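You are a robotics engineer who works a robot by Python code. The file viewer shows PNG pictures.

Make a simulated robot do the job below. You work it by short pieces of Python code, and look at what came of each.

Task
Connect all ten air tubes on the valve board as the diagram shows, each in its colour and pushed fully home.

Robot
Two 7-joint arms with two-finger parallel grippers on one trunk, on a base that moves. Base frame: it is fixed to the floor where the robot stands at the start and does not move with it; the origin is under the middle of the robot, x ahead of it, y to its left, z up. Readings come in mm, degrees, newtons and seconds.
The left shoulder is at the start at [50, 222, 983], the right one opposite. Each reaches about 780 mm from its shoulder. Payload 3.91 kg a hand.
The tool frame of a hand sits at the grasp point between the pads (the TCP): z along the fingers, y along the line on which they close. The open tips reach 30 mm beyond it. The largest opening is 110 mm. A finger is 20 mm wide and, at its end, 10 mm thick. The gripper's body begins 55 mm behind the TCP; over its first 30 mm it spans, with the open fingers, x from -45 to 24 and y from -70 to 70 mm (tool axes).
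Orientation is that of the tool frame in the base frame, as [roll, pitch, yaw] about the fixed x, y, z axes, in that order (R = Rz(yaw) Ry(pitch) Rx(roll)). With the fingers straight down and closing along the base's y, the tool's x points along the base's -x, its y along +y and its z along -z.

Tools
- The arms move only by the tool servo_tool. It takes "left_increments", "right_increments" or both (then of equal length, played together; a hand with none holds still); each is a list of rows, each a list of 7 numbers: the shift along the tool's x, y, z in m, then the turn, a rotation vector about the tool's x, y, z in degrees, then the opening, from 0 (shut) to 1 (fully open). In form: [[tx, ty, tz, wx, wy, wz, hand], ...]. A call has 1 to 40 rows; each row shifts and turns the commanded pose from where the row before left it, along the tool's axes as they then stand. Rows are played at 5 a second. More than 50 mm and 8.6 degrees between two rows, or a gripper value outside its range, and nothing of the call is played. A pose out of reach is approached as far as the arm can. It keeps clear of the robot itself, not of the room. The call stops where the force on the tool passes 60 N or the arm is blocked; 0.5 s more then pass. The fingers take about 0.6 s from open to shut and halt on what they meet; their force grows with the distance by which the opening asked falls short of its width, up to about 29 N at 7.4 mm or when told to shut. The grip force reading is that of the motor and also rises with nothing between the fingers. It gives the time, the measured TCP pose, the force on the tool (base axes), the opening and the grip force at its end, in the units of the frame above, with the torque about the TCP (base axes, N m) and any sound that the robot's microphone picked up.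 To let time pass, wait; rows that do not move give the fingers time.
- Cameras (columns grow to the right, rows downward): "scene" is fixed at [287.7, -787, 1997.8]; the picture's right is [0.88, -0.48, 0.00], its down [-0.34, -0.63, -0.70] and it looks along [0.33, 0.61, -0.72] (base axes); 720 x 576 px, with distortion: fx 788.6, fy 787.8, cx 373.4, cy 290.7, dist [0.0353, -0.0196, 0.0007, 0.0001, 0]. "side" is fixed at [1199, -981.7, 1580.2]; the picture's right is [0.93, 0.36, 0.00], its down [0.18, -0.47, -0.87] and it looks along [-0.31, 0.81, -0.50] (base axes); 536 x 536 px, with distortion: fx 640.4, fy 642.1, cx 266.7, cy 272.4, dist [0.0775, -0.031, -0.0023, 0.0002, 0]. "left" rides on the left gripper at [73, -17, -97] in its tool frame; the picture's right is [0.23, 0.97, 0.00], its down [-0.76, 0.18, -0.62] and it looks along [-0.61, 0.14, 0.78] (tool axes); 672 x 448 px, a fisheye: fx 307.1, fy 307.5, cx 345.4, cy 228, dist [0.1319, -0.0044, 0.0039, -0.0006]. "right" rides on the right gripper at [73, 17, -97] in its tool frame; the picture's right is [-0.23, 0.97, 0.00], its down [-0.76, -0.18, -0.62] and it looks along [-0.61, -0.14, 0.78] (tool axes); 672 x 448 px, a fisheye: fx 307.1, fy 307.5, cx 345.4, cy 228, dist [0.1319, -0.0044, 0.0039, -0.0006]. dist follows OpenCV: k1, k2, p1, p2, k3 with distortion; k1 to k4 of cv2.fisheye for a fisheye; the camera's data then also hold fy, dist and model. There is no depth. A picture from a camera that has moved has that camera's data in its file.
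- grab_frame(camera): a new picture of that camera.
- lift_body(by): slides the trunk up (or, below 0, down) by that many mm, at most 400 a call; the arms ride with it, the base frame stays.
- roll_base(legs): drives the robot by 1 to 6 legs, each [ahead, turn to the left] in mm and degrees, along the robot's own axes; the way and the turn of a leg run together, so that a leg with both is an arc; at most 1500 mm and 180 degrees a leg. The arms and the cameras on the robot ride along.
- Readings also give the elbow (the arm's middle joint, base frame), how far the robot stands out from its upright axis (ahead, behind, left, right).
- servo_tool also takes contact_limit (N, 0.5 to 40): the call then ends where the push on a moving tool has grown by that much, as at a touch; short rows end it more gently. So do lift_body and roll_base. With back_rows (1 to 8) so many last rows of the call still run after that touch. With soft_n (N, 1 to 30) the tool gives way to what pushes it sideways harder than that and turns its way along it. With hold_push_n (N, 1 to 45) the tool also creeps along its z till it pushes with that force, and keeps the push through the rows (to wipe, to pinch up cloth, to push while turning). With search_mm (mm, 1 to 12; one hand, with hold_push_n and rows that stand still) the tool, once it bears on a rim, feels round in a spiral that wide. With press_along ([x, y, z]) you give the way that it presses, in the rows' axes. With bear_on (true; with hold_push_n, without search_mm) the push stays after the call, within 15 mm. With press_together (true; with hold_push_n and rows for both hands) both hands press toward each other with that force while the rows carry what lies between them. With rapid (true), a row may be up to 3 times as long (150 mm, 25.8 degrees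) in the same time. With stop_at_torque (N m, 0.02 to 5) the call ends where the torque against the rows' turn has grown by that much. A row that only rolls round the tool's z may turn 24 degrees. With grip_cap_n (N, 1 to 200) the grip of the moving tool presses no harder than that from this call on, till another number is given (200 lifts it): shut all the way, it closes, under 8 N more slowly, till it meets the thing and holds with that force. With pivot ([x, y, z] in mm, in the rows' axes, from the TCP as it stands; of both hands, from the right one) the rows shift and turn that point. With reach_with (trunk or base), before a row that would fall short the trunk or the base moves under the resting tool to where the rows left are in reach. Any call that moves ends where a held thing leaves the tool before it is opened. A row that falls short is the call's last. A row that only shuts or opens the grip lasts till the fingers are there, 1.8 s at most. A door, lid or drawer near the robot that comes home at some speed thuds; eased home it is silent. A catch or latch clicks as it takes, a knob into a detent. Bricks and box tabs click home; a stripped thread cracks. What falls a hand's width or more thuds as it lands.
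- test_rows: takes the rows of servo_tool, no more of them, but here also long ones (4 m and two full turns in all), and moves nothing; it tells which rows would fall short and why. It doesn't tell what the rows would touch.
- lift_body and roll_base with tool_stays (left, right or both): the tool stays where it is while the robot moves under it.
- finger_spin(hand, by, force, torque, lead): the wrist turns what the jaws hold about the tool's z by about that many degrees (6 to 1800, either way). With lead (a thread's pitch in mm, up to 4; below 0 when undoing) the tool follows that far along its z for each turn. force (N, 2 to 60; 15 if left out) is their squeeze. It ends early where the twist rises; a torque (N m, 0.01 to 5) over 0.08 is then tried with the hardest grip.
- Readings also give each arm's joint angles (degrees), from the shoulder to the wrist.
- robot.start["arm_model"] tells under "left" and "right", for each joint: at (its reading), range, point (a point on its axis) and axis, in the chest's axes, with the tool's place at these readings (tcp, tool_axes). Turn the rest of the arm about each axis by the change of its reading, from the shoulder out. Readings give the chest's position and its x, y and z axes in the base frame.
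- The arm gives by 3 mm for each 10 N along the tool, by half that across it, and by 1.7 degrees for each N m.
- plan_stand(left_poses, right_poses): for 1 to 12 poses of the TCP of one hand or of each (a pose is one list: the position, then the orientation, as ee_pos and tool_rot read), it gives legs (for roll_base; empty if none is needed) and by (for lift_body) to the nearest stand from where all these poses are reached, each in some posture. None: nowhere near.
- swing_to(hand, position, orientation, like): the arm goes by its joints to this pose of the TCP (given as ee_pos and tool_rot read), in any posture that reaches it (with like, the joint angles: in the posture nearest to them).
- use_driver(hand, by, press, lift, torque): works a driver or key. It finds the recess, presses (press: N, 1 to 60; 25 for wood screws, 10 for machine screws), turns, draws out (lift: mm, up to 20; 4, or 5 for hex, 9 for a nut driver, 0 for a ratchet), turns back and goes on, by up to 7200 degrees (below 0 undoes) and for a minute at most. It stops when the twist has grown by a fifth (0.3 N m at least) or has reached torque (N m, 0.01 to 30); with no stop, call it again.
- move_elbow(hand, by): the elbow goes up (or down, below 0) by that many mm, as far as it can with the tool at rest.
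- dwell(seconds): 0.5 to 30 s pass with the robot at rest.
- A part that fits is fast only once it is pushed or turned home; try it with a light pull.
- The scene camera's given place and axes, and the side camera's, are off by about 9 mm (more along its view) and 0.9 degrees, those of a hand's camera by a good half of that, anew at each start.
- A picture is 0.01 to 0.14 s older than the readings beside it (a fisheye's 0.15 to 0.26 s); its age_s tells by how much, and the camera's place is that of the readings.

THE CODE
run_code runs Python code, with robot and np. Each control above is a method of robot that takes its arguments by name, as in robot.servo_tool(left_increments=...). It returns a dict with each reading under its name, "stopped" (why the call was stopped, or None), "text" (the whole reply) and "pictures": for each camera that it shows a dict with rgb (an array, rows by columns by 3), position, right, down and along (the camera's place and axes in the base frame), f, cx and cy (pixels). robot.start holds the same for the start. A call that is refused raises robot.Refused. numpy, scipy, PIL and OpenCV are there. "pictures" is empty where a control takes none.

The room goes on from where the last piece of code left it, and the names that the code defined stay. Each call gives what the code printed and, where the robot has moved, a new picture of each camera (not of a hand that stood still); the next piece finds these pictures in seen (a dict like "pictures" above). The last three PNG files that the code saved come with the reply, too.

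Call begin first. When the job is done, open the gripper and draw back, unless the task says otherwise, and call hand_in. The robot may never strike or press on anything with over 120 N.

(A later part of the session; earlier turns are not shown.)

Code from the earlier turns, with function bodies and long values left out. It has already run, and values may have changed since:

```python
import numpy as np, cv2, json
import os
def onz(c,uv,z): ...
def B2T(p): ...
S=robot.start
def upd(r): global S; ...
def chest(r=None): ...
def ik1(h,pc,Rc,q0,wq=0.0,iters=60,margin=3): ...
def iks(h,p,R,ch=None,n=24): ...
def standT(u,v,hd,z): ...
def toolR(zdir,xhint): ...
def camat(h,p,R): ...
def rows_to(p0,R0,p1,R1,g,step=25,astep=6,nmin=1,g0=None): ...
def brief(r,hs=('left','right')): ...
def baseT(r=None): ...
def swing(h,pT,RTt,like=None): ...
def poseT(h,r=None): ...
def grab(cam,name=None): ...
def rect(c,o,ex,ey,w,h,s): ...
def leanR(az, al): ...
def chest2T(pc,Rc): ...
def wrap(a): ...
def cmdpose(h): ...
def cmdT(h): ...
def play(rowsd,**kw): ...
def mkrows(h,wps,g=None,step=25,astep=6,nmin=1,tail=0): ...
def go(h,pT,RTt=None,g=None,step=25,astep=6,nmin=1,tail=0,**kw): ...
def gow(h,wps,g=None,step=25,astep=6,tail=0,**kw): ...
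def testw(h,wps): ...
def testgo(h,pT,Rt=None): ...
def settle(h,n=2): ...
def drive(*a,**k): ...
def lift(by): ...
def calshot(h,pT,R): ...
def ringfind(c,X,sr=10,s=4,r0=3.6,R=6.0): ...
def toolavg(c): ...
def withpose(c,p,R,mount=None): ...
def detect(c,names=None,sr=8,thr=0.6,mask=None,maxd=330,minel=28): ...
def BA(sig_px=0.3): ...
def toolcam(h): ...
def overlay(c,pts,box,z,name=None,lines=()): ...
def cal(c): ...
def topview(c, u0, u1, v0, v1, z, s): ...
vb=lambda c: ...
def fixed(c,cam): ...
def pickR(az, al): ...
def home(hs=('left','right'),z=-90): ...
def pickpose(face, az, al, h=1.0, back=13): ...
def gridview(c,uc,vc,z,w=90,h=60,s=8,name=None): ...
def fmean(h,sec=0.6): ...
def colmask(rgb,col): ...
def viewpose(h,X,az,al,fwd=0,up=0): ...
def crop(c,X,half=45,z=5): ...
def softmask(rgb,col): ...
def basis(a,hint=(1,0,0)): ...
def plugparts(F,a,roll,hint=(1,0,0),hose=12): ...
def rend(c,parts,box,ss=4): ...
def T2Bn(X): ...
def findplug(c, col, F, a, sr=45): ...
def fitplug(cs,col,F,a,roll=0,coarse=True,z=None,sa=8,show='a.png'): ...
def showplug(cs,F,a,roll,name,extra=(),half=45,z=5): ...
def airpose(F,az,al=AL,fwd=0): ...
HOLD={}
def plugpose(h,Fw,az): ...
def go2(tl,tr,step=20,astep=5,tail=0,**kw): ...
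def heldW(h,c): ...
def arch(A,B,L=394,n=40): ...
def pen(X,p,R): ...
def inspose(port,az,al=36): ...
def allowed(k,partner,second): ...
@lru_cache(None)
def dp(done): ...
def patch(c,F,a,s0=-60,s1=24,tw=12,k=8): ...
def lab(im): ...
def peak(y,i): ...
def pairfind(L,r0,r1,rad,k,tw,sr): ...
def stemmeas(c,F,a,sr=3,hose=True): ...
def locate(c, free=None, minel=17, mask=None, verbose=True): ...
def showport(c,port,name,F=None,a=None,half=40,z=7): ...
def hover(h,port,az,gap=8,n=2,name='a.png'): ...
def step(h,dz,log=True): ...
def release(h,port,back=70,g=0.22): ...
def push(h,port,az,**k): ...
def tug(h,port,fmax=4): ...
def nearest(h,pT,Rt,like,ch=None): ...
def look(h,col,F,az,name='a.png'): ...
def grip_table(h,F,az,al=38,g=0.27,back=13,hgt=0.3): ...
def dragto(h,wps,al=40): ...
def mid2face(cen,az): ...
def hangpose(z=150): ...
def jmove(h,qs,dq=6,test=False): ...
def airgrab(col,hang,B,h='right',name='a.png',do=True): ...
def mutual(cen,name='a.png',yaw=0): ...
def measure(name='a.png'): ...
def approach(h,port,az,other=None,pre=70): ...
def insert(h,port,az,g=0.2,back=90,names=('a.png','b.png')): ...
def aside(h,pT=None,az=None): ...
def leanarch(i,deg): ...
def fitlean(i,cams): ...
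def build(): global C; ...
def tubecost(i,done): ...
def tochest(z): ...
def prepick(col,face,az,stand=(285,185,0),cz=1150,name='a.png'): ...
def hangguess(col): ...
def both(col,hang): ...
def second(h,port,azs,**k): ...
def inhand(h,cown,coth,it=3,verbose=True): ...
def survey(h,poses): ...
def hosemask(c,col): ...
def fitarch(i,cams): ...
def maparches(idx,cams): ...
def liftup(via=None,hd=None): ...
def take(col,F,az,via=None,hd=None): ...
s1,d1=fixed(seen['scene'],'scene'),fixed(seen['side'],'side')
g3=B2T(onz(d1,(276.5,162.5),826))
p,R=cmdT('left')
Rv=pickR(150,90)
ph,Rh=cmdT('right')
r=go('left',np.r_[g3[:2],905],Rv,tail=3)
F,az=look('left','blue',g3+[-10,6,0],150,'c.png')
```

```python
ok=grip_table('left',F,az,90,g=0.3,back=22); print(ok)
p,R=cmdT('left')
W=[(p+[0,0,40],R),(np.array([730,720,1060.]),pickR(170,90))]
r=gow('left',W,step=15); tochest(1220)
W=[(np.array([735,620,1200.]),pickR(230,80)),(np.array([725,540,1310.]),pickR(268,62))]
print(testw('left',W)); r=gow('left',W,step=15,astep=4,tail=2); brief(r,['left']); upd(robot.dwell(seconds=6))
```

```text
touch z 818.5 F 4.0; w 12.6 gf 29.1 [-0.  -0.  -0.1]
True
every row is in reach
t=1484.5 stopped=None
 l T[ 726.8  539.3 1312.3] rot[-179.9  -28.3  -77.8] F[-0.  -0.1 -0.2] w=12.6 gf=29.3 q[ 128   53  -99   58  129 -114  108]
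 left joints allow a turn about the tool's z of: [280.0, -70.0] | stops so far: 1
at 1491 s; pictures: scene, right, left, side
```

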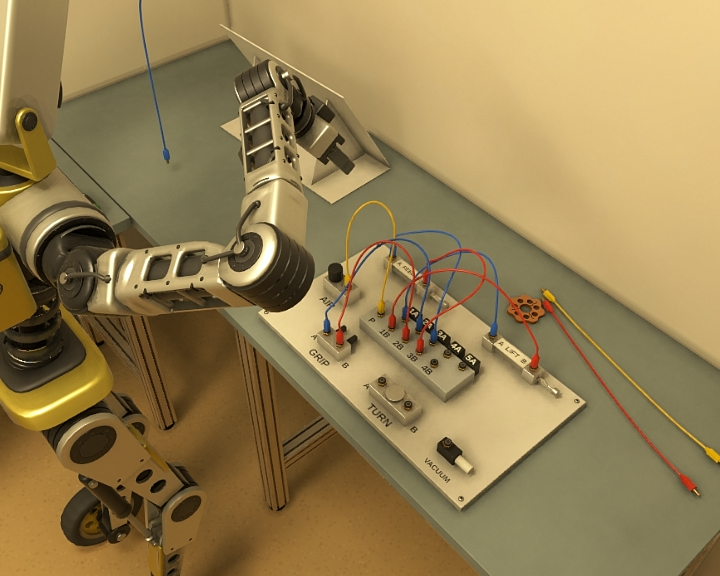

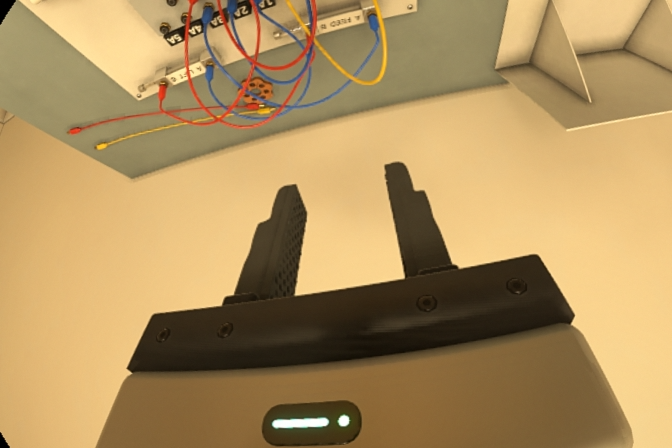

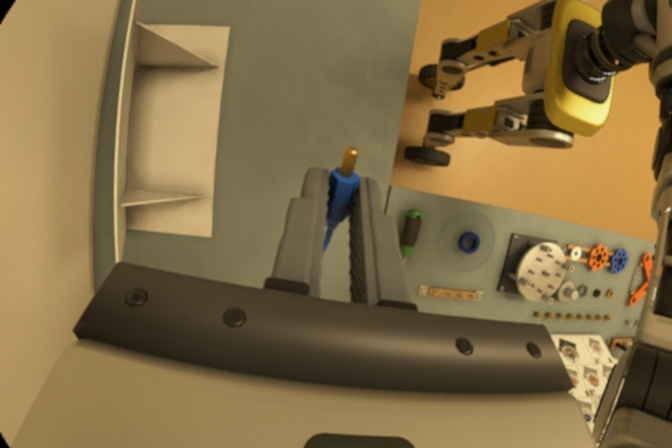

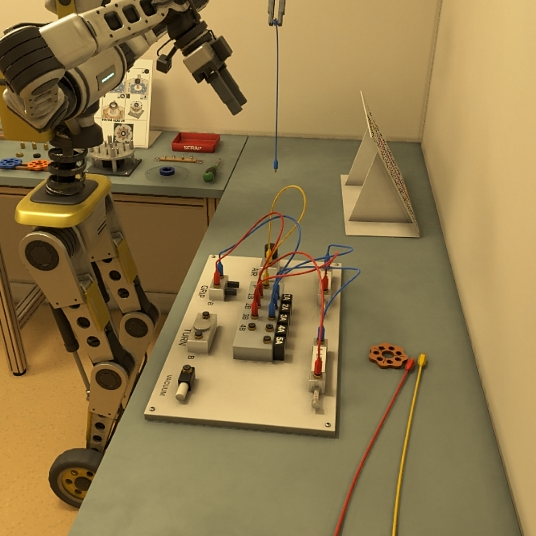

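```python
W=[]
for th in(15,30,45,60,75):
    t=np.radians(th); W.append((np.array([725,610-395*np.sin(t),850+415*np.cos(t)]),pickR(270,62+th*0.36)))
pe,Re=pickpose((725,200),-90,90,h=8,back=22); W.append((pe,Re))
print(testw('left',W)); r=gow('left',W,step=14,astep=4,tail=2); brief(r,['left'])
pe,Re=pickpose((725,200),-90,90,h=1.2,back=22); go('left',pe,Re,step=4,tail=2); go('left',pe,Re,g=0.35,tail=4); go('left',pe+[0,0,120],Re)
F,az=prepick('blue',np.array([725,200.]),-90,stand=None,name='c.png')
```

```text
every row is in reach
t=1500.9 stopped=None
 l T[729.6 210.2 859.3] rot[180.   -0.5 -75.8] F[ 0.2  0.4 -0.6] w=12.6 gf=29.0 q[  89    8 -124   77   98  -57  158]
 left joints allow a turn about the tool's z of: [330.0, -10.0] | stops so far: 1
t=1511.1 stopped=None
 l T[726.5 230.4 891.4] rot[179.7 -51.9 -75.7] F[-0.2  0.3  0. ] w=49.6 gf=0.1 q[ 76  42 -98  94 126 -38 116]
 left joints allow a turn about the tool's z of: [300.0, -80.0] | stops so far: 1
 face [738.5 196.7 826. ] az -88.0 cost 31
at 1511 s; pictures: scene, left, side, c.png
```

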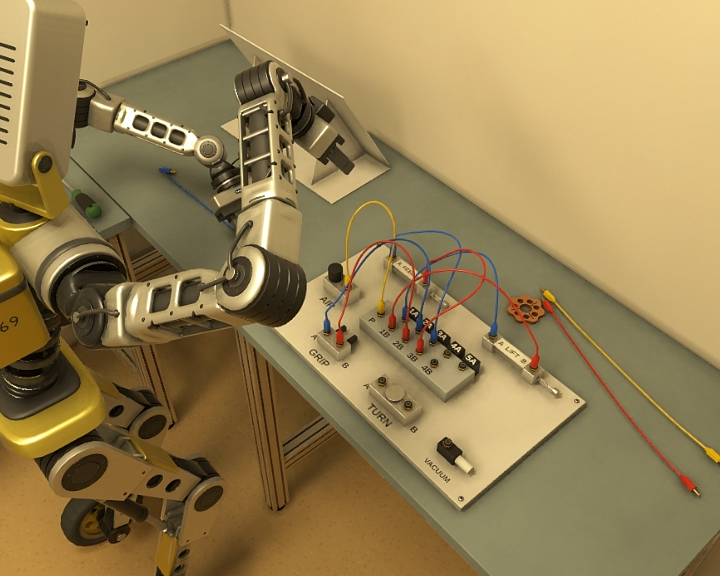

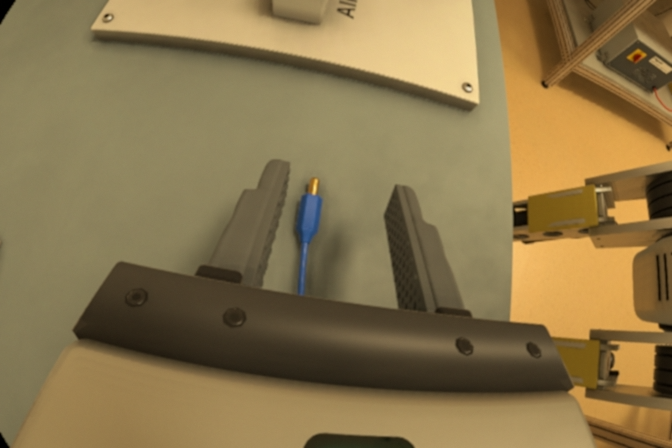

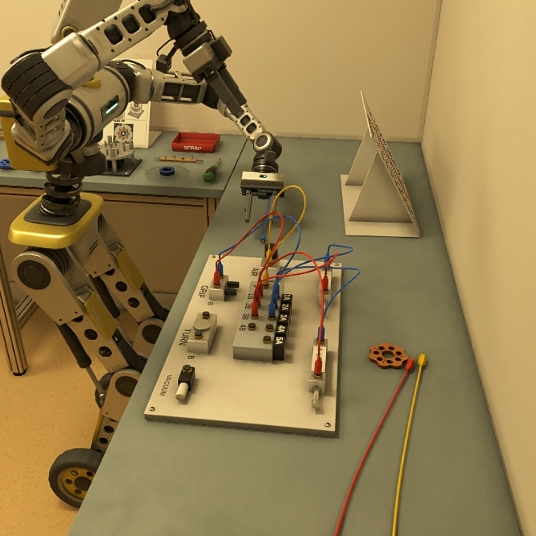

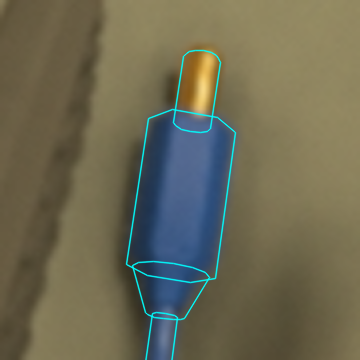

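```python
ph,Rh=cmdT('right'); go('right',[ph[0]-20,ph[1]-20,1190],Rh)
p,R=pickpose(F,az,38,h=40); go('left',p,R)
print(take('blue',F,az))
os.remove('b.png')
```

```text
touch z 818.5 F 5.8; w 12.6 gf 28.9 [0.  0.1 0.3]
t=1533.5 stopped=None
 l T[ 674.6  270.7 1357.8] rot[179.7  20.2 173.3] F[ 0.6 -0.9 -0.6] w=12.6 gf=29.4 q[138  29 -91  89 118 -97  45]
 left joints allow a turn about the tool's z of: [220.0, -150.0] | stops so far: 1
 guess [753.1 241.  984.2] seen [758.4 264.7 984.2] score 0.75
 hanging [756.  264.6 973.3] [0.004, 0.021, -1.0] cost 101 vs guess [-2.4 -0.2  1.1]
 in tool [ 5.9 -1.4 35.5] cost 151
 w 11.9 29.2
t=1564.0 stopped=None
 l T[ 695.5  299.6 1158.4] rot[179.8  38.1 151.5] F[-0.4 -0.6  0.2] w=12.6 gf=28.7 q[114  56 -98 126  88 -58  33]
 r T[ 699.9  134.6 1158.3] rot[ 179.8   33.1 -124.2] F[-0.3 -0.1  0.1] w=12.0 gf=29.2 q[ 138   32 -124  118  103  -41   37]
 left joints allow a turn about the tool's z of: [200.0, -140.0] | stops so far: 1
left F [4.05, 0.2, 36.57] [[-0.0, 4.8, -0.03], [0.01, 4.82, 0.04]]
right F [6.76, 0.26, 35.75] [[0.0, 5.39, 0.11], [0.07, 4.56, -0.65]]
True
at 1565 s; pictures: scene, right, left, side, a.png
```

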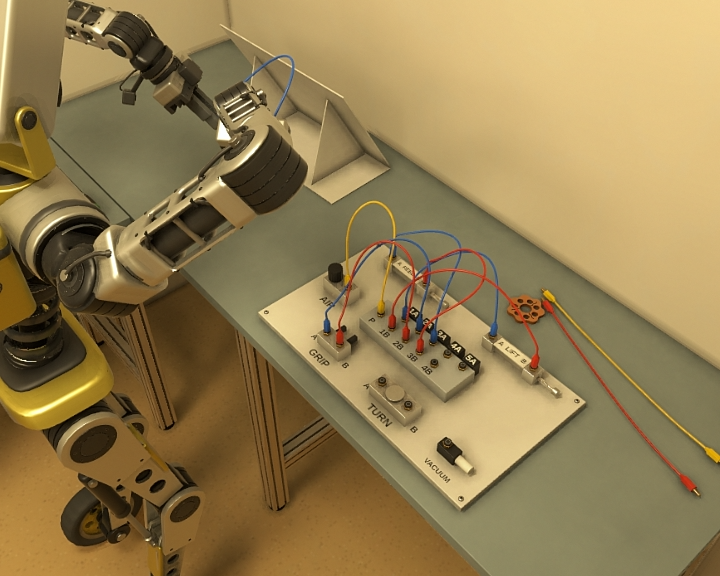

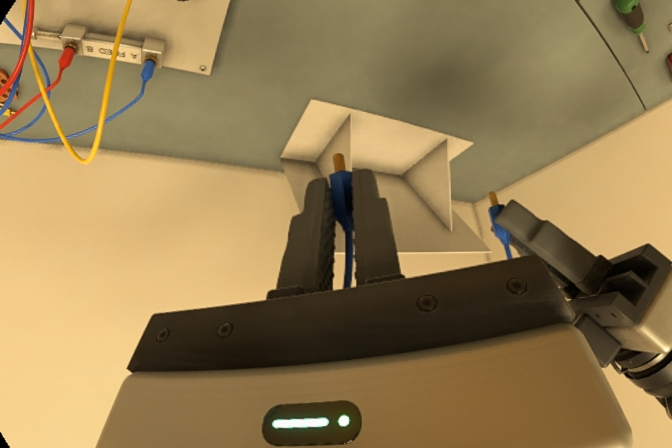

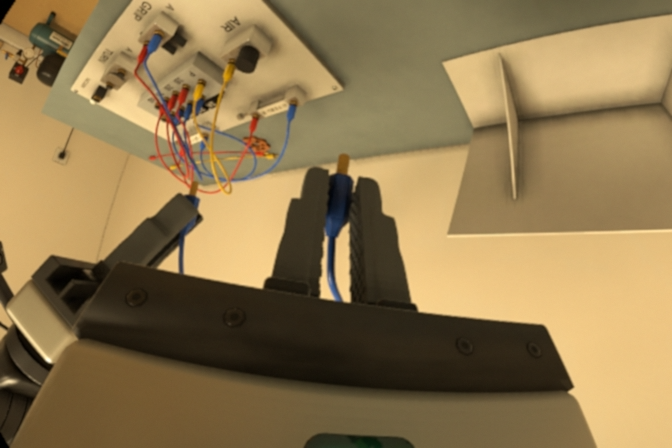

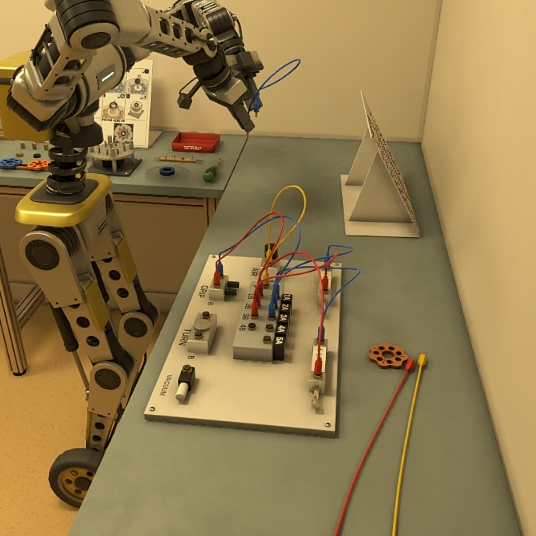

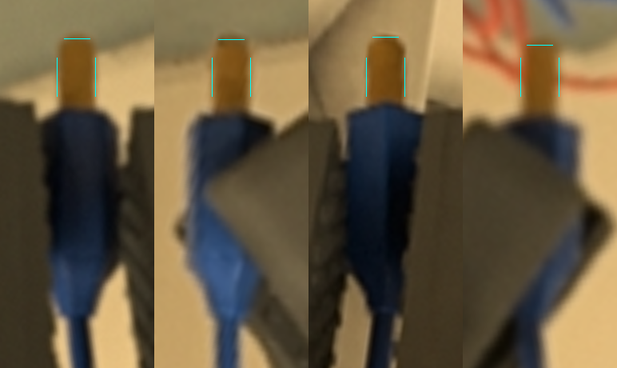

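```python
r=drive(212,-250,4)
r=upd(robot.move_elbow(hand='right',by=-90)); print(r['right_joint angles'])
r=go2(plugpose('left',[655,-135,1105],150),plugpose('right',[735,-300,1070],220),step=18); brief(r)
print(second('right','4A',(220,215,210),g=0.19))
```

```text
drive [[0.0, -97.0], [443.0, 0.0], [0.0, 102.0]] -> [ 217.  -240.8    4.5] None
[113.3, 39.7, -96.5, 118.6, 89.1, -62.6, 40.6]
t=1579.3 stopped=None
 l T[ 638.4 -125.5 1135.4] rot[179.9  38.  164.1] F[-0.6  0.1  1. ] w=12.6 gf=29.4 q[ 112   47 -100  126   76  -60   52]
 r T[ 722.  -311.7 1103.5] rot[-179.5   36.3 -125.7] F[-0.2  0.5 -0.6] w=11.9 gf=28.8 q[ 105   46 -101  112   78  -55   36]
 left joints allow a turn about the tool's z of: [230.0, -120.0] | right joints allow a turn about the tool's z of: [140.0, -210.0] | stops so far: 1
 locate [-0.12, -0.59, -0.2, 0.02, 0.01, 0.01] {'4B': 0.1, '4A': 0.1, '5A': 0.1}
 err [-1.29, 0.86, -0.21] axis [0.005, -0.003, -1.0] stem t 0.15 ds -0.54 w 5.0
 locate [-0.7, -0.26, 0.66, 0.0, -0.0, 0.01] {'4B': 0.0, '4A': 0.1, '5A': 0.1}
 err [-0.89, 0.26, -0.44] axis [0.005, -0.002, -1.0] stem t 0.64 ds -0.27 w 6.1
 push 4A 12.4:-0 11.3:-0 8.2:1 8.0:3 8.1:4 6.3:3 4.4:5 4.5:6 4.0:8 4.5:9 4.1:10 0.4:9*snap -1.7:9 -1.8:12 -1.8:14 -1.8:16 | F [-2.2 -0.4 16.4] e [ 0.7  0.7 -1.8] w 11.3
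 tug [ 0.1  0.8 -5.4] face-port [ 0.7  0.9 -1.9]
t=1611.2 stopped=None
 r T[ 755.5 -290.8  989.2] rot[-179.7   36.6 -125.8] F[-0.  -0.6  1.5] w=20.5 gf=0.0 q[  92   38 -107  101   65  -44   39]
 right joints allow a turn about the tool's z of: [210.0, -240.0] | stops so far: 1
True
at 1611 s; pictures: scene, right, left, side, a.png
```

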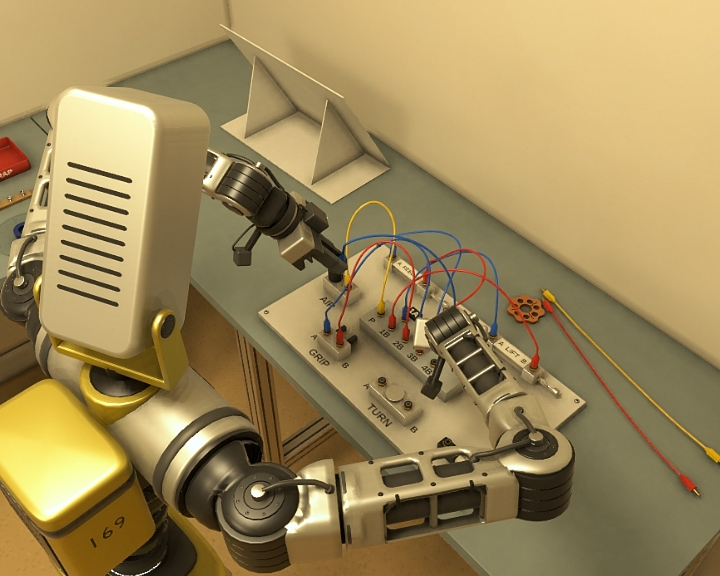

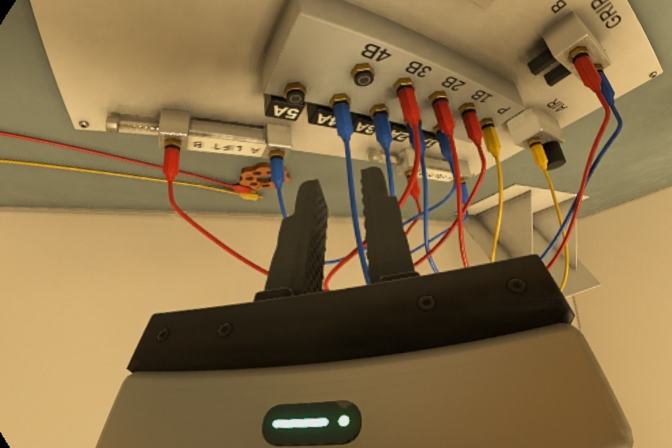

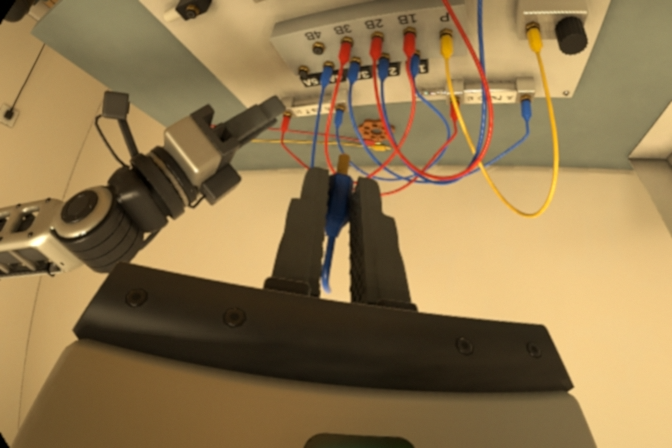

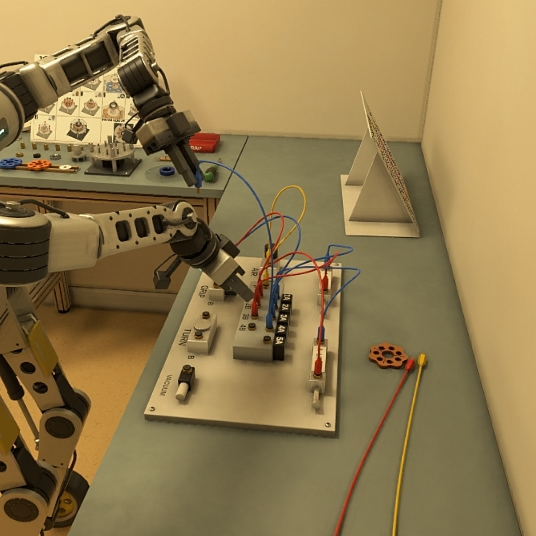

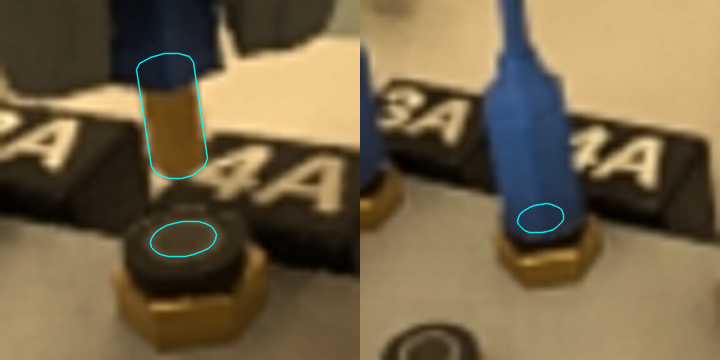

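```python
aside('right',[630,-520,1130])
r=go('left',*plugpose('left',[635,-215,1050],198),step=15); brief(r,['left'])
print(second('left','TURNA',(200,193,185),g=0.2))
```

```text
t=1616.9 stopped=None
 l T[ 616.6 -220.4 1079.8] rot[ 179.8   38.1 -147.9] F[-0.8  0.6 -1.4] w=12.6 gf=28.4 q[ 107    6 -102  114   69  -94  121]
 left joints allow a turn about the tool's z of: [300.0, -60.0] | stops so far: 1
 locate [-0.02, -0.21, -0.47, 0.03, 0.01, -0.02] {'TURNA': 0.0, 'TURNB': 0.0}
 err [-1.26, -0.67, 1.27] axis [-0.001, 0.003, -1.0] stem t 0.01 ds 0.12 w 4.7
 locate [-0.62, -0.58, -0.27, 0.01, 0.02, -0.02] {'TURNA': 0.0, 'TURNB': 0.0}
 err [0.34, -0.15, -0.63] axis [-0.001, 0.003, -1.0] stem t 0.08 ds -0.01 w 4.7
 push TURNA 11.7:-0 11.0:1 10.1:3 8.0:4 7.4:3 6.3:5 5.9:6 4.5:8 3.3:10 2.0:10 -0.1:9*snap -0.1:13 -0.2:15 | F [-1.2  3.2 15.1] e [ 0.9 -0.2 -0.2] w 12.6
 tug [ 0.   0.1 -5.3] face-port [ 1.  -0.2 -0.1]
t=1646.3 stopped=None
 l T[ 605.6 -238.7  980.4] rot[ 179.8   38.1 -146.4] F[ 0.6 -0.2 -0.4] w=21.5 gf=0.0 q[  97   -2 -113  109   59  -90  132]
 left joints allow a turn about the tool's z of: [270.0, -60.0] | stops so far: 1
True
at 1646 s; pictures: scene, right, left, side, a.png
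```

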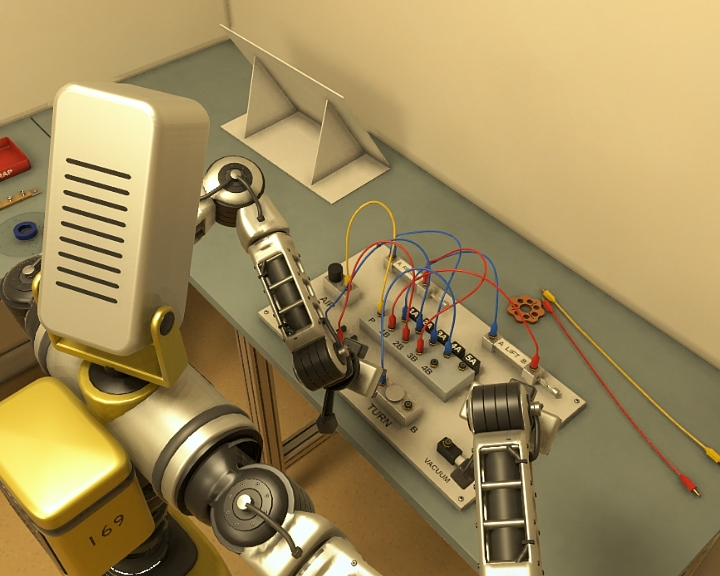

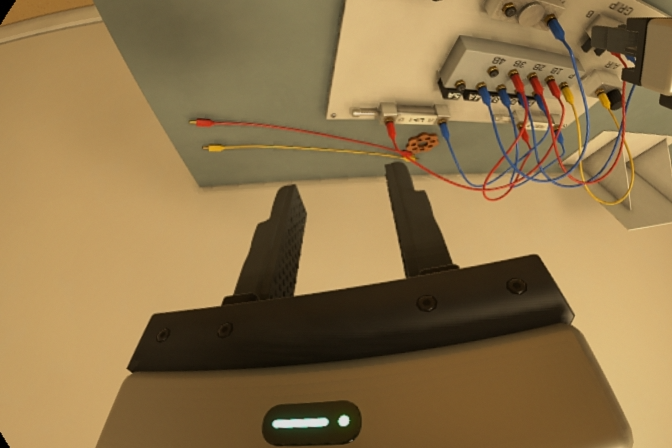

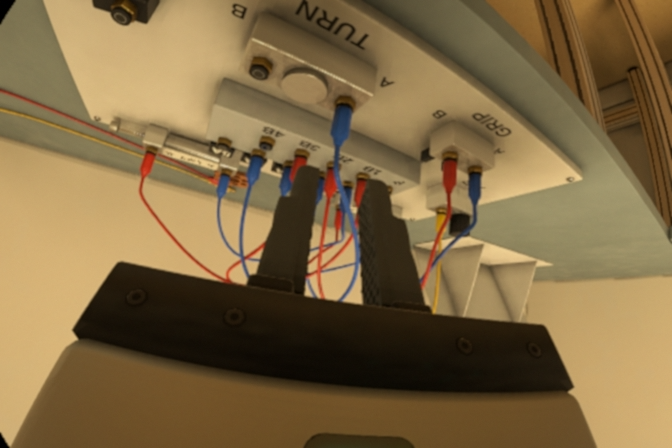

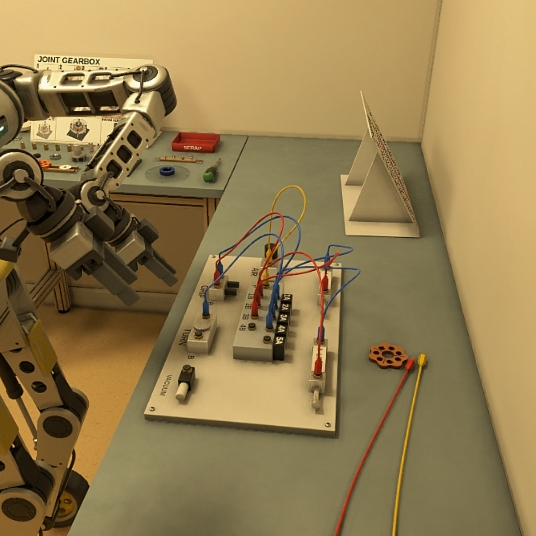

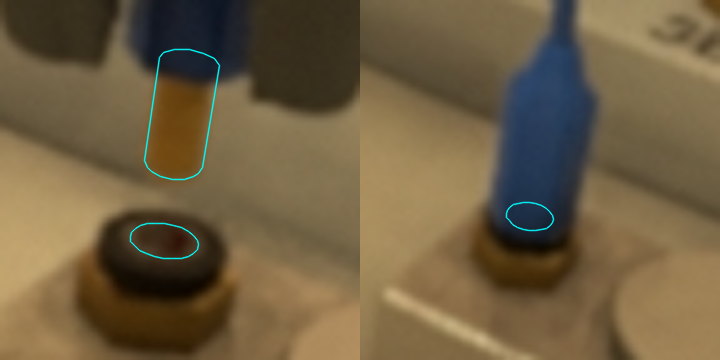

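```python
p,R=cmdT('left'); r=go('left',p+[-10,0,160],R,g=0.45)
r=home(z=-10); drive(325,-460,-58)
pf=np.array([940,-692.]); p,R=pickpose(pf,-96,38,h=45)
W=[(np.array([760,-740,1150.]),leanR(200,0)),(np.array([880,-680,1080.]),pickR(-96,55)),(p+[0,10,80],R)]
print(testw('left',W+[(p,R),(p-[0,0,46],R)]))
r=gow('left',W,step=20); brief(r,['left']); print(B2T(r['left_elbow']))
if not(r['short'] or r['stopped']):
    r=go('left',p,R,step=15,tail=3); brief(r,['left']); print(B2T(r['left_elbow']))
    F,az=look('left','red',np.r_[pf,826],-100,'c.png')
```

```text
drive [[0.0, -68.0], [244.0, 0.0], [0.0, 6.0]] -> [ 328.8 -458.3  -57.1] None
every row is in reach
t=1663.0 stopped=None
 l T[ 943.9 -651.5  973.2] rot[179.6 -51.8 -81.9] F[-0.   0.2 -0.3] w=49.4 gf=0.1 q[ 68  81 -90  86 140 -33 110]
 left joints allow a turn about the tool's z of: [290.0, -70.0] | stops so far: 1
[ 816.6 -275.9 1195.3]
t=1664.8 stopped=None
 l T[ 943.1 -659.1  892.3] rot[179.6 -51.8 -81.8] F[-1.  -1.2 -0.5] w=49.4 gf=0.2 q[ 52  72 -81  76 149 -30  96]
 left joints allow a turn about the tool's z of: [290.0, -80.0] | stops so far: 1
[ 824.5 -303.7 1154.8]
 face [ 940.8 -690.2  826. ] az -102.6 cost 40
at 1665 s; pictures: scene, right, left, side, c.png
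```

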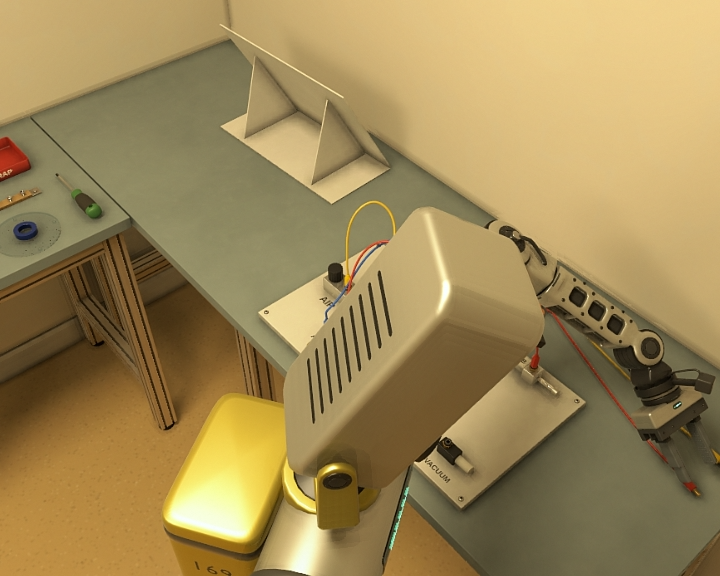

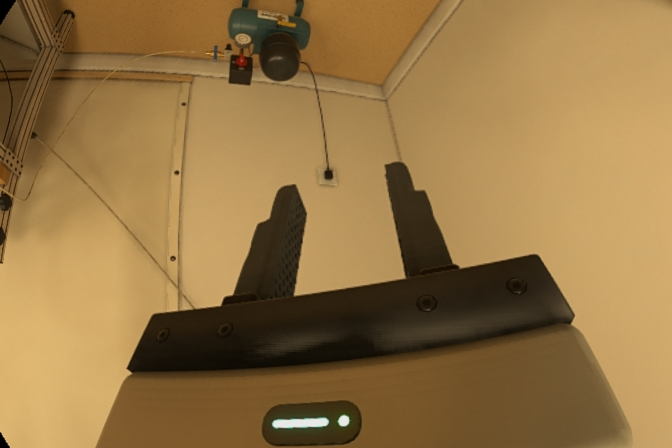

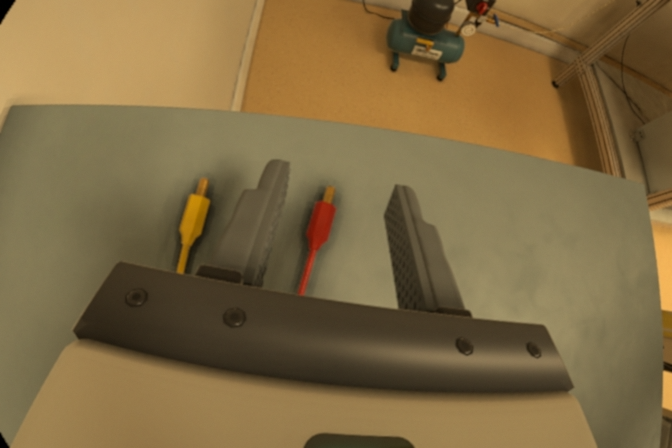

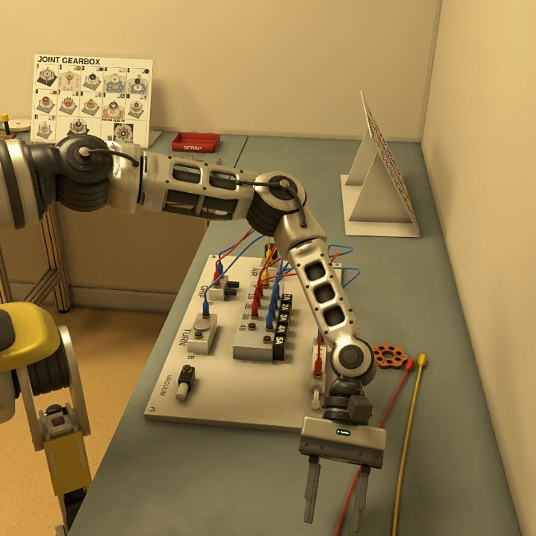

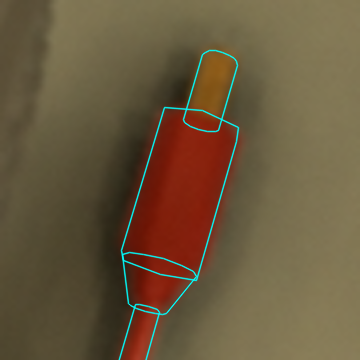

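```python
def take_right(col,F,az):
    if not grip_table('left',F,az,38,back=14): return False
    p,R=cmdT('left')
    r=gow('left',[(p+[0,0,30],R),(p+[-10,30,240],R),(np.array([900,-620,1320.]),R)],step=16)
    if r['short'] or r['stopped']: brief(r); return False
    W=[chest2T([400,270,130],pickR(-85,55)),chest2T([410,150,130],leanR(-150,0)),chest2T([405,85,135],leanR(160,20))]
    r=gow('left',W,step=14,astep=4,tail=2); brief(r,['left'])
    if r['short'] or r['stopped']: return False
    drive(*baseT()[:2],-24); upd(robot.dwell(seconds=10))
    return both(col,hangguess(col))
cen=F[:2]-12*np.array([np.cos(np.radians(az)),np.sin(np.radians(az))])
print(take_right('red',mid2face(cen,-100),-100))
os.remove('b.png')
```

```text
touch z 817.7 F 3.4; w 12.7 gf 28.7 [-0.   0.1  0.2]
t=1687.9 stopped=None
 l T[ 619.  -752.3 1362.4] rot[-180.    20.1  116.9] F[-0.2  0.3 -0.8] w=12.8 gf=29.4 q[137  29 -90  89 118 -98  45]
 left joints allow a turn about the tool's z of: [220.0, -150.0] | stops so far: 1
drive [[0.0, 33.0]] -> [ 326.4 -461.   -23.7] None
 guess [ 792.2 -602.8  990.1] seen [ 794.9 -601.1  990.1] score 0.64
 hanging [ 796.9 -600.3  974.9] [-0.01, -0.019, -1.0] cost 118 vs guess [ 2.   0.7 -3.2]
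 in tool [ 7.5  1.1 34.1] cost 182
 w 12.4 29.1
t=1720.8 stopped=None
 l T[ 762.4 -523.2 1157.7] rot[180.   38.  128.5] F[-0.4 -0.   0.7] w=12.8 gf=29.0 q[111  56 -95 127  87 -60  34]
 r T[ 701.7 -676.3 1156.9] rot[-179.8   35.5 -147.3] F[ 0.9  0.2 -0.1] w=12.4 gf=29.1 q[ 116   40 -100  120   87  -58   42]
 left joints allow a turn about the tool's z of: [200.0, -140.0] | stops so far: 1
left F [4.95, 0.26, 37.21] [[0.0, 4.83, -0.07], [0.05, 4.9, 0.49]]
right F [7.79, 0.05, 35.26] [[0.0, 5.24, 0.2], [0.18, 4.31, -1.46]]
True
at 1722 s; pictures: scene, right, left, side, a.png
```

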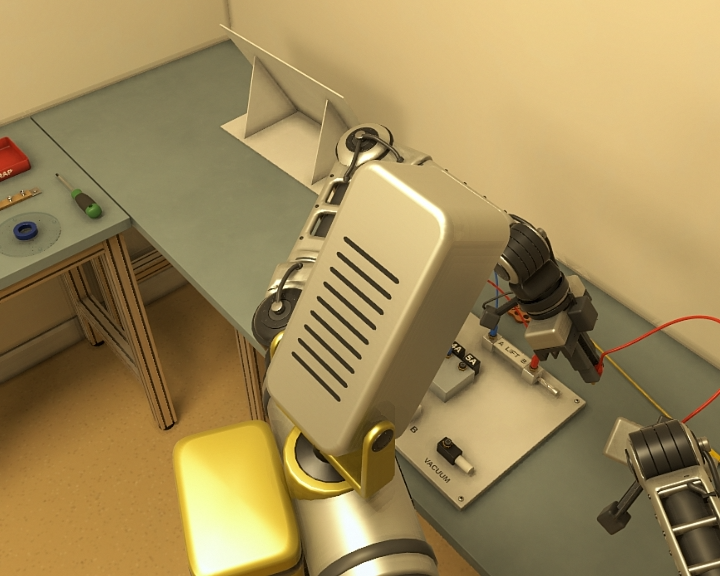

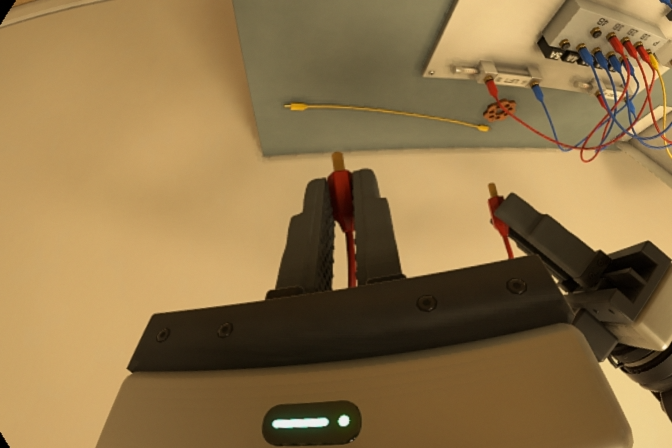

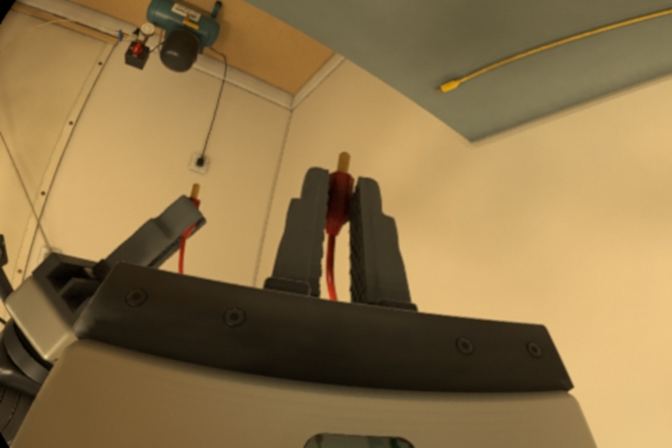

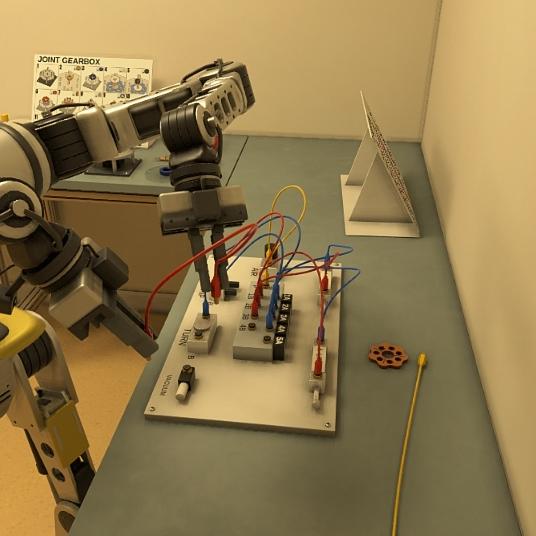

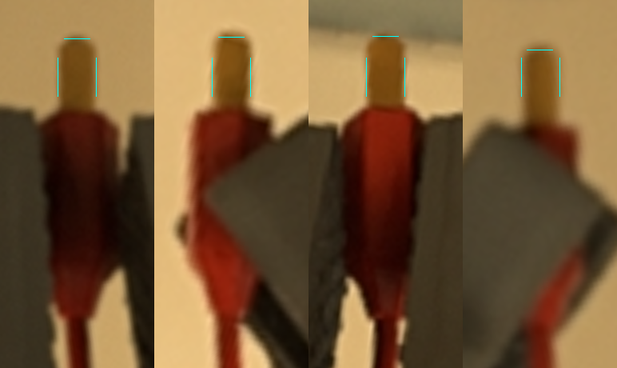

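```python
import inspect
print(brief() if callable(brief) else brief)
print(baseT())
print(HOLD)
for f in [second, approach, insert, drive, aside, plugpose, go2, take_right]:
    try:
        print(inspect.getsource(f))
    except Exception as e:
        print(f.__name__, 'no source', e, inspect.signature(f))
```

```text
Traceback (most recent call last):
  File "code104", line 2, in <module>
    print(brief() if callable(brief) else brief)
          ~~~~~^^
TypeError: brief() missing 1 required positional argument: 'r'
at 1722 s; pictures: none, as the robot has not moved
```

```python
print(brief(S))
print(baseT())
print(HOLD)
```

```text
t=1721.8 stopped=None
 l T[ 762.3 -523.2 1157.9] rot[179.9  38.  128.5] F[-0.2  0.1 -0.8] w=12.8 gf=29.1 q[111  56 -95 127  87 -60  34]
 r T[ 701.6 -676.2 1157. ] rot[-179.8   35.5 -147.3] F[ 0.4  1.  -0.1] w=12.4 gf=29.1 q[ 116   40 -100  120   87  -58   42]
 stops so far: 1
None
[ 326.4 -461.   -23.6]
{'left': {'F': array([ 4.9,  0.3, 37.2]), 'a': array([0.6, 0. , 0.8])}, 'right': {'F': array([ 7.8,  0. , 35.3]), 'a': array([0.6, 0. , 0.8])}}
at 1722 s; pictures: none, as the robot has not moved
```

```python
r=drive(212,-280,4); brief(r); print(baseT())
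```

```text
drive [[0.0, 146.0], [214.0, 0.0], [0.0, -118.0]] -> [ 217.6 -277.9    3. ] None
t=1734.5 stopped=None
 l T[ 633.8 -142.2 1155.8] rot[179.9  38.  155.3] F[-0.4 -0.1  0. ] w=12.8 gf=28.5 q[111  56 -95 126  87 -60  34]
 r T[ 649.8 -303.4 1156.9] rot[-179.8   35.6 -121.1] F[-0.7  0.3  0.6] w=11.2 gf=28.3 q[ 116   39 -100  120   87  -58   43]
 stops so far: 1
[ 217.6 -277.9    3. ]
at 1734 s; pictures: scene, right, left, side
```

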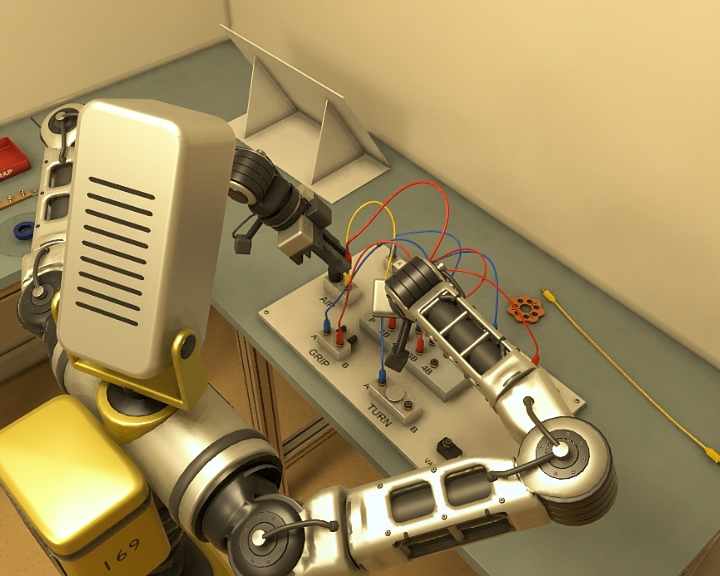

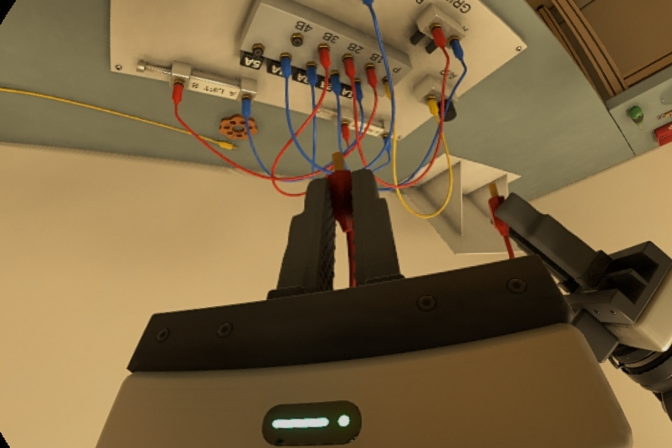

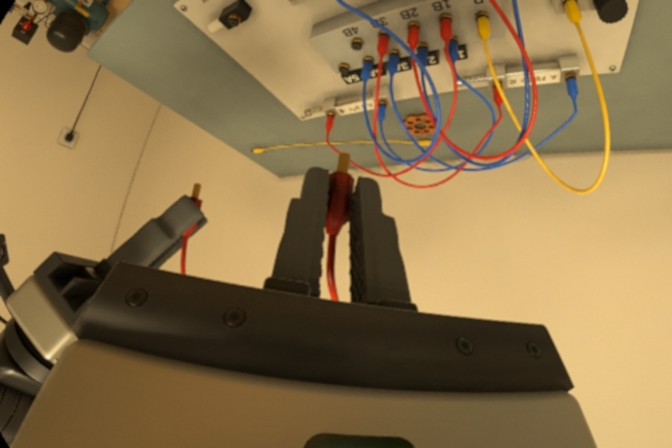

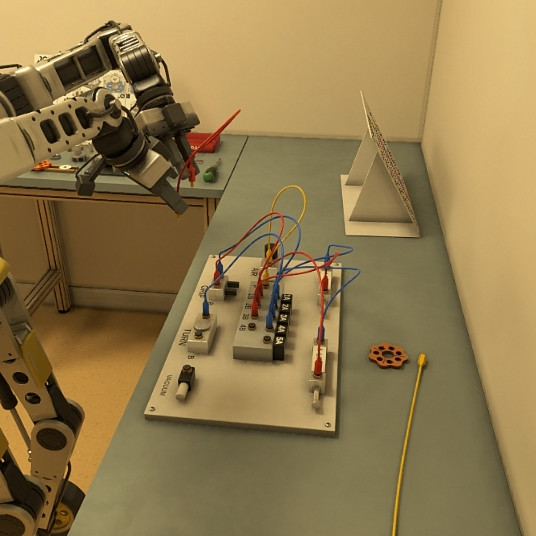

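```python
r=go2(plugpose('left',[655,-170,1105],150),plugpose('right',[735,-300,1070],220),step=18); brief(r)
ok=second('right','4B',(215,210,205),g=0.18); print(ok); brief(S)
```

```text
t=1736.0 stopped=None
 l T[ 638.3 -161.2 1138.3] rot[180.   37.9 163.9] F[ 0.2  0.  -0.2] w=12.8 gf=29.2 q[110  50 -97 128  76 -63  51]
 r T[ 723.3 -310.4 1102.4] rot[ 179.9   36.3 -126. ] F[ 0.8 -0.2 -0.7] w=11.3 gf=28.3 q[ 108   36 -106  107   80  -52   41]
 left joints allow a turn about the tool's z of: [220.0, -120.0] | right joints allow a turn about the tool's z of: [130.0, -210.0] | stops so far: 1
 locate [1.0, -0.1, -0.19, 0.02, 0.01, 0.01] {'4B': 0.1, '5A': 0.1}
 err [0.82, 0.81, 0.31] axis [-0.002, -0.0, -1.0] stem t 0.03 ds 2.32 w 5.4
 locate [-0.13, -0.5, -0.12, -0.01, 0.01, -0.02] {'4B': 0.0, '5A': 0.0}
 err [0.12, -0.06, -0.71] axis [-0.003, 0.001, -1.0] stem t 0.05 ds 0.09 w 5.3
 push 4B 12.2:-0 10.4:1 8.7:2 8.3:3 8.0:4 6.0:3 6.0:4 5.6:6 3.7:7 3.9:9 3.3:11 0.2:9*snap -1.3:10 -1.2:13 -1.3:14 -1.3:18 | F [ 2.9  0.4 18. ] e [ 1.5  1.8 -1.3] w 11.0
 tug [ 4.5  4.  -5.1] face-port [ 1.6  1.9 -1.3]
t=1769.7 stopped=None
 r T[ 718.7 -283.6  988.1] rot[-179.7   36.3 -130.8] F[ 0.1 -0.   0.6] w=20.1 gf=0.1 q[  94   29 -110  105   55  -49   61]
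 right joints allow a turn about the tool's z of: [180.0, -270.0] | stops so far: 1
True
t=1769.7 stopped=None
 l T[ 637.7 -160.2 1137.8] rot[179.9  37.9 163.7] F[ 0.3 -0.6  0.2] w=12.8 gf=29.3 q[110  50 -97 128  76 -63  51]
 r T[ 718.7 -283.6  988.1] rot[-179.7   36.3 -130.8] F[ 0.1 -0.   0.6] w=20.1 gf=0.1 q[  94   29 -110  105   55  -49   61]
 right joints allow a turn about the tool's z of: [180.0, -270.0] | stops so far: 1
at 1770 s; pictures: scene, right, left, side, a.png
```

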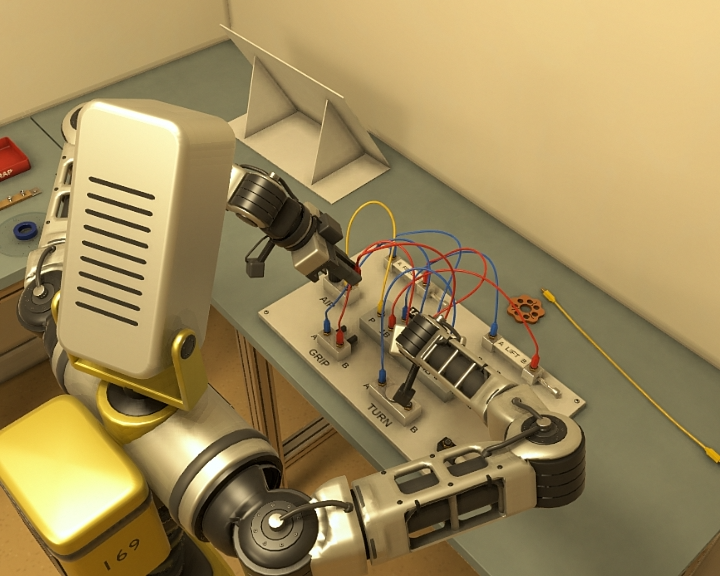

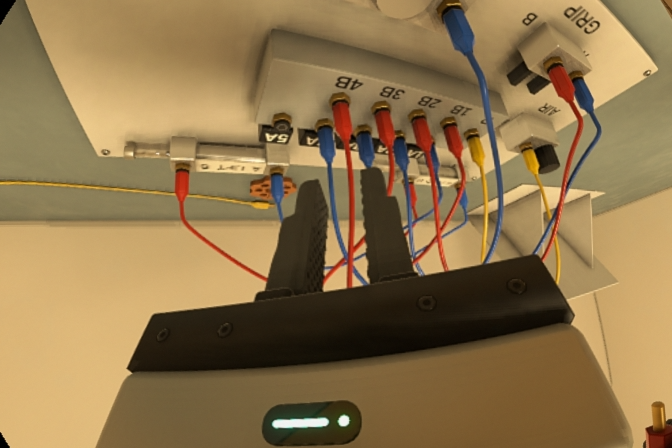

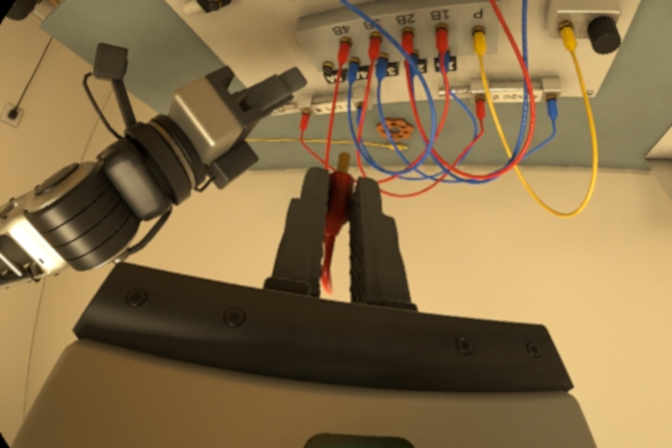

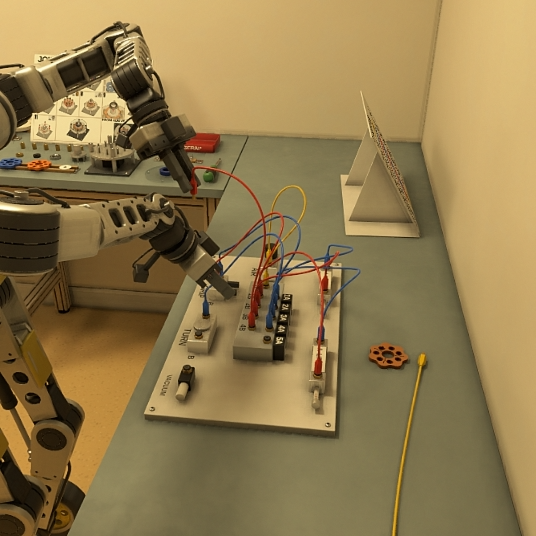

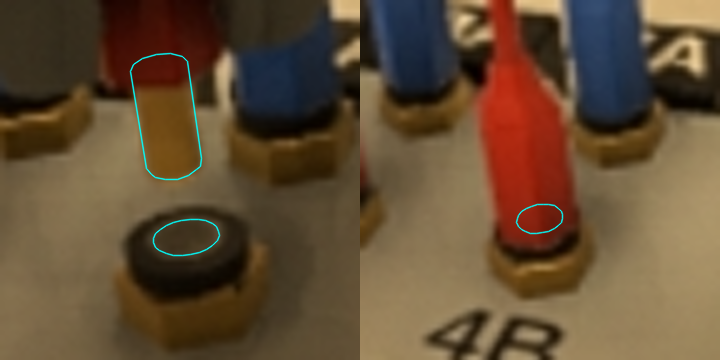

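```python
aside('right',[630,-520,1130]); r=go('left',*plugpose('left',[635,-285,1050],198),step=15); brief(r)
ok=second('left','TURNB',(200,193,185)); print(ok); brief(S)
```

```text
t=1775.7 stopped=None
 l T[ 616.6 -290.8 1083.5] rot[ 179.7   38.  -148.1] F[-0.4  1.2  0.1] w=12.8 gf=29.3 q[105   2 -99 110  69 -97 122]
 r T[ 630.2 -518.7 1129.5] rot[-179.6   34.8 -145.8] F[-0.5 -0.1 -1.1] w=44.2 gf=0.0 q[ 119   80 -105  134   81  -69   40]
 left joints allow a turn about the tool's z of: [300.0, -60.0] | stops so far: 1
 locate [0.38, 0.28, 0.47, -0.01, -0.02, 0.02] {'VAC': 0.0}
 err [-0.29, -0.56, -1.35] axis [-0.001, 0.004, -1.0] stem t 0.04 ds -0.07 w 4.7
 locate [0.19, -0.65, -0.55, -0.1, -0.02, 0.05] {'TURNB': 0.1, 'VAC': 0.1}
 err [0.67, 0.04, 0.63] axis [-0.001, 0.003, -1.0] stem t 0.07 ds 0.21 w 4.7
 push TURNB 13.9:-0 11.5:-0 11.2:2 8.4:3 7.5:3 6.5:4 5.8:6 5.5:8 5.4:10 1.7:11 -0.3:9*snap -0.7:11 -0.7:13 0.2:17 | F [-2.4  2.9 16.8] e [-0.9 -0.   0.2] w 12.8
 tug [ 0.4  0.4 -6.3] face-port [-2.  -0.1  0.4]
t=1805.1 stopped=None
 l T[ 606.6 -307.3  982.9] rot[ 179.6   38.  -146.3] F[ 0.2 -0.8  0.1] w=21.8 gf=0.0 q[  93   -4 -110  105   58  -94  130]
 left joints allow a turn about the tool's z of: [300.0, -60.0] | stops so far: 1
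True
t=1805.1 stopped=None
 l T[ 606.6 -307.3  982.9] rot[ 179.6   38.  -146.3] F[ 0.2 -0.8  0.1] w=21.8 gf=0.0 q[  93   -4 -110  105   58  -94  130]
 r T[ 629.3 -519.3 1129.7] rot[-179.6   34.9 -145.7] F[-0.2 -0.4  0. ] w=44.2 gf=0.1 q[ 119   80 -105  134   81  -68   40]
 left joints allow a turn about the tool's z of: [300.0, -60.0] | stops so far: 1
at 1805 s; pictures: scene, right, left, side, a.png
```

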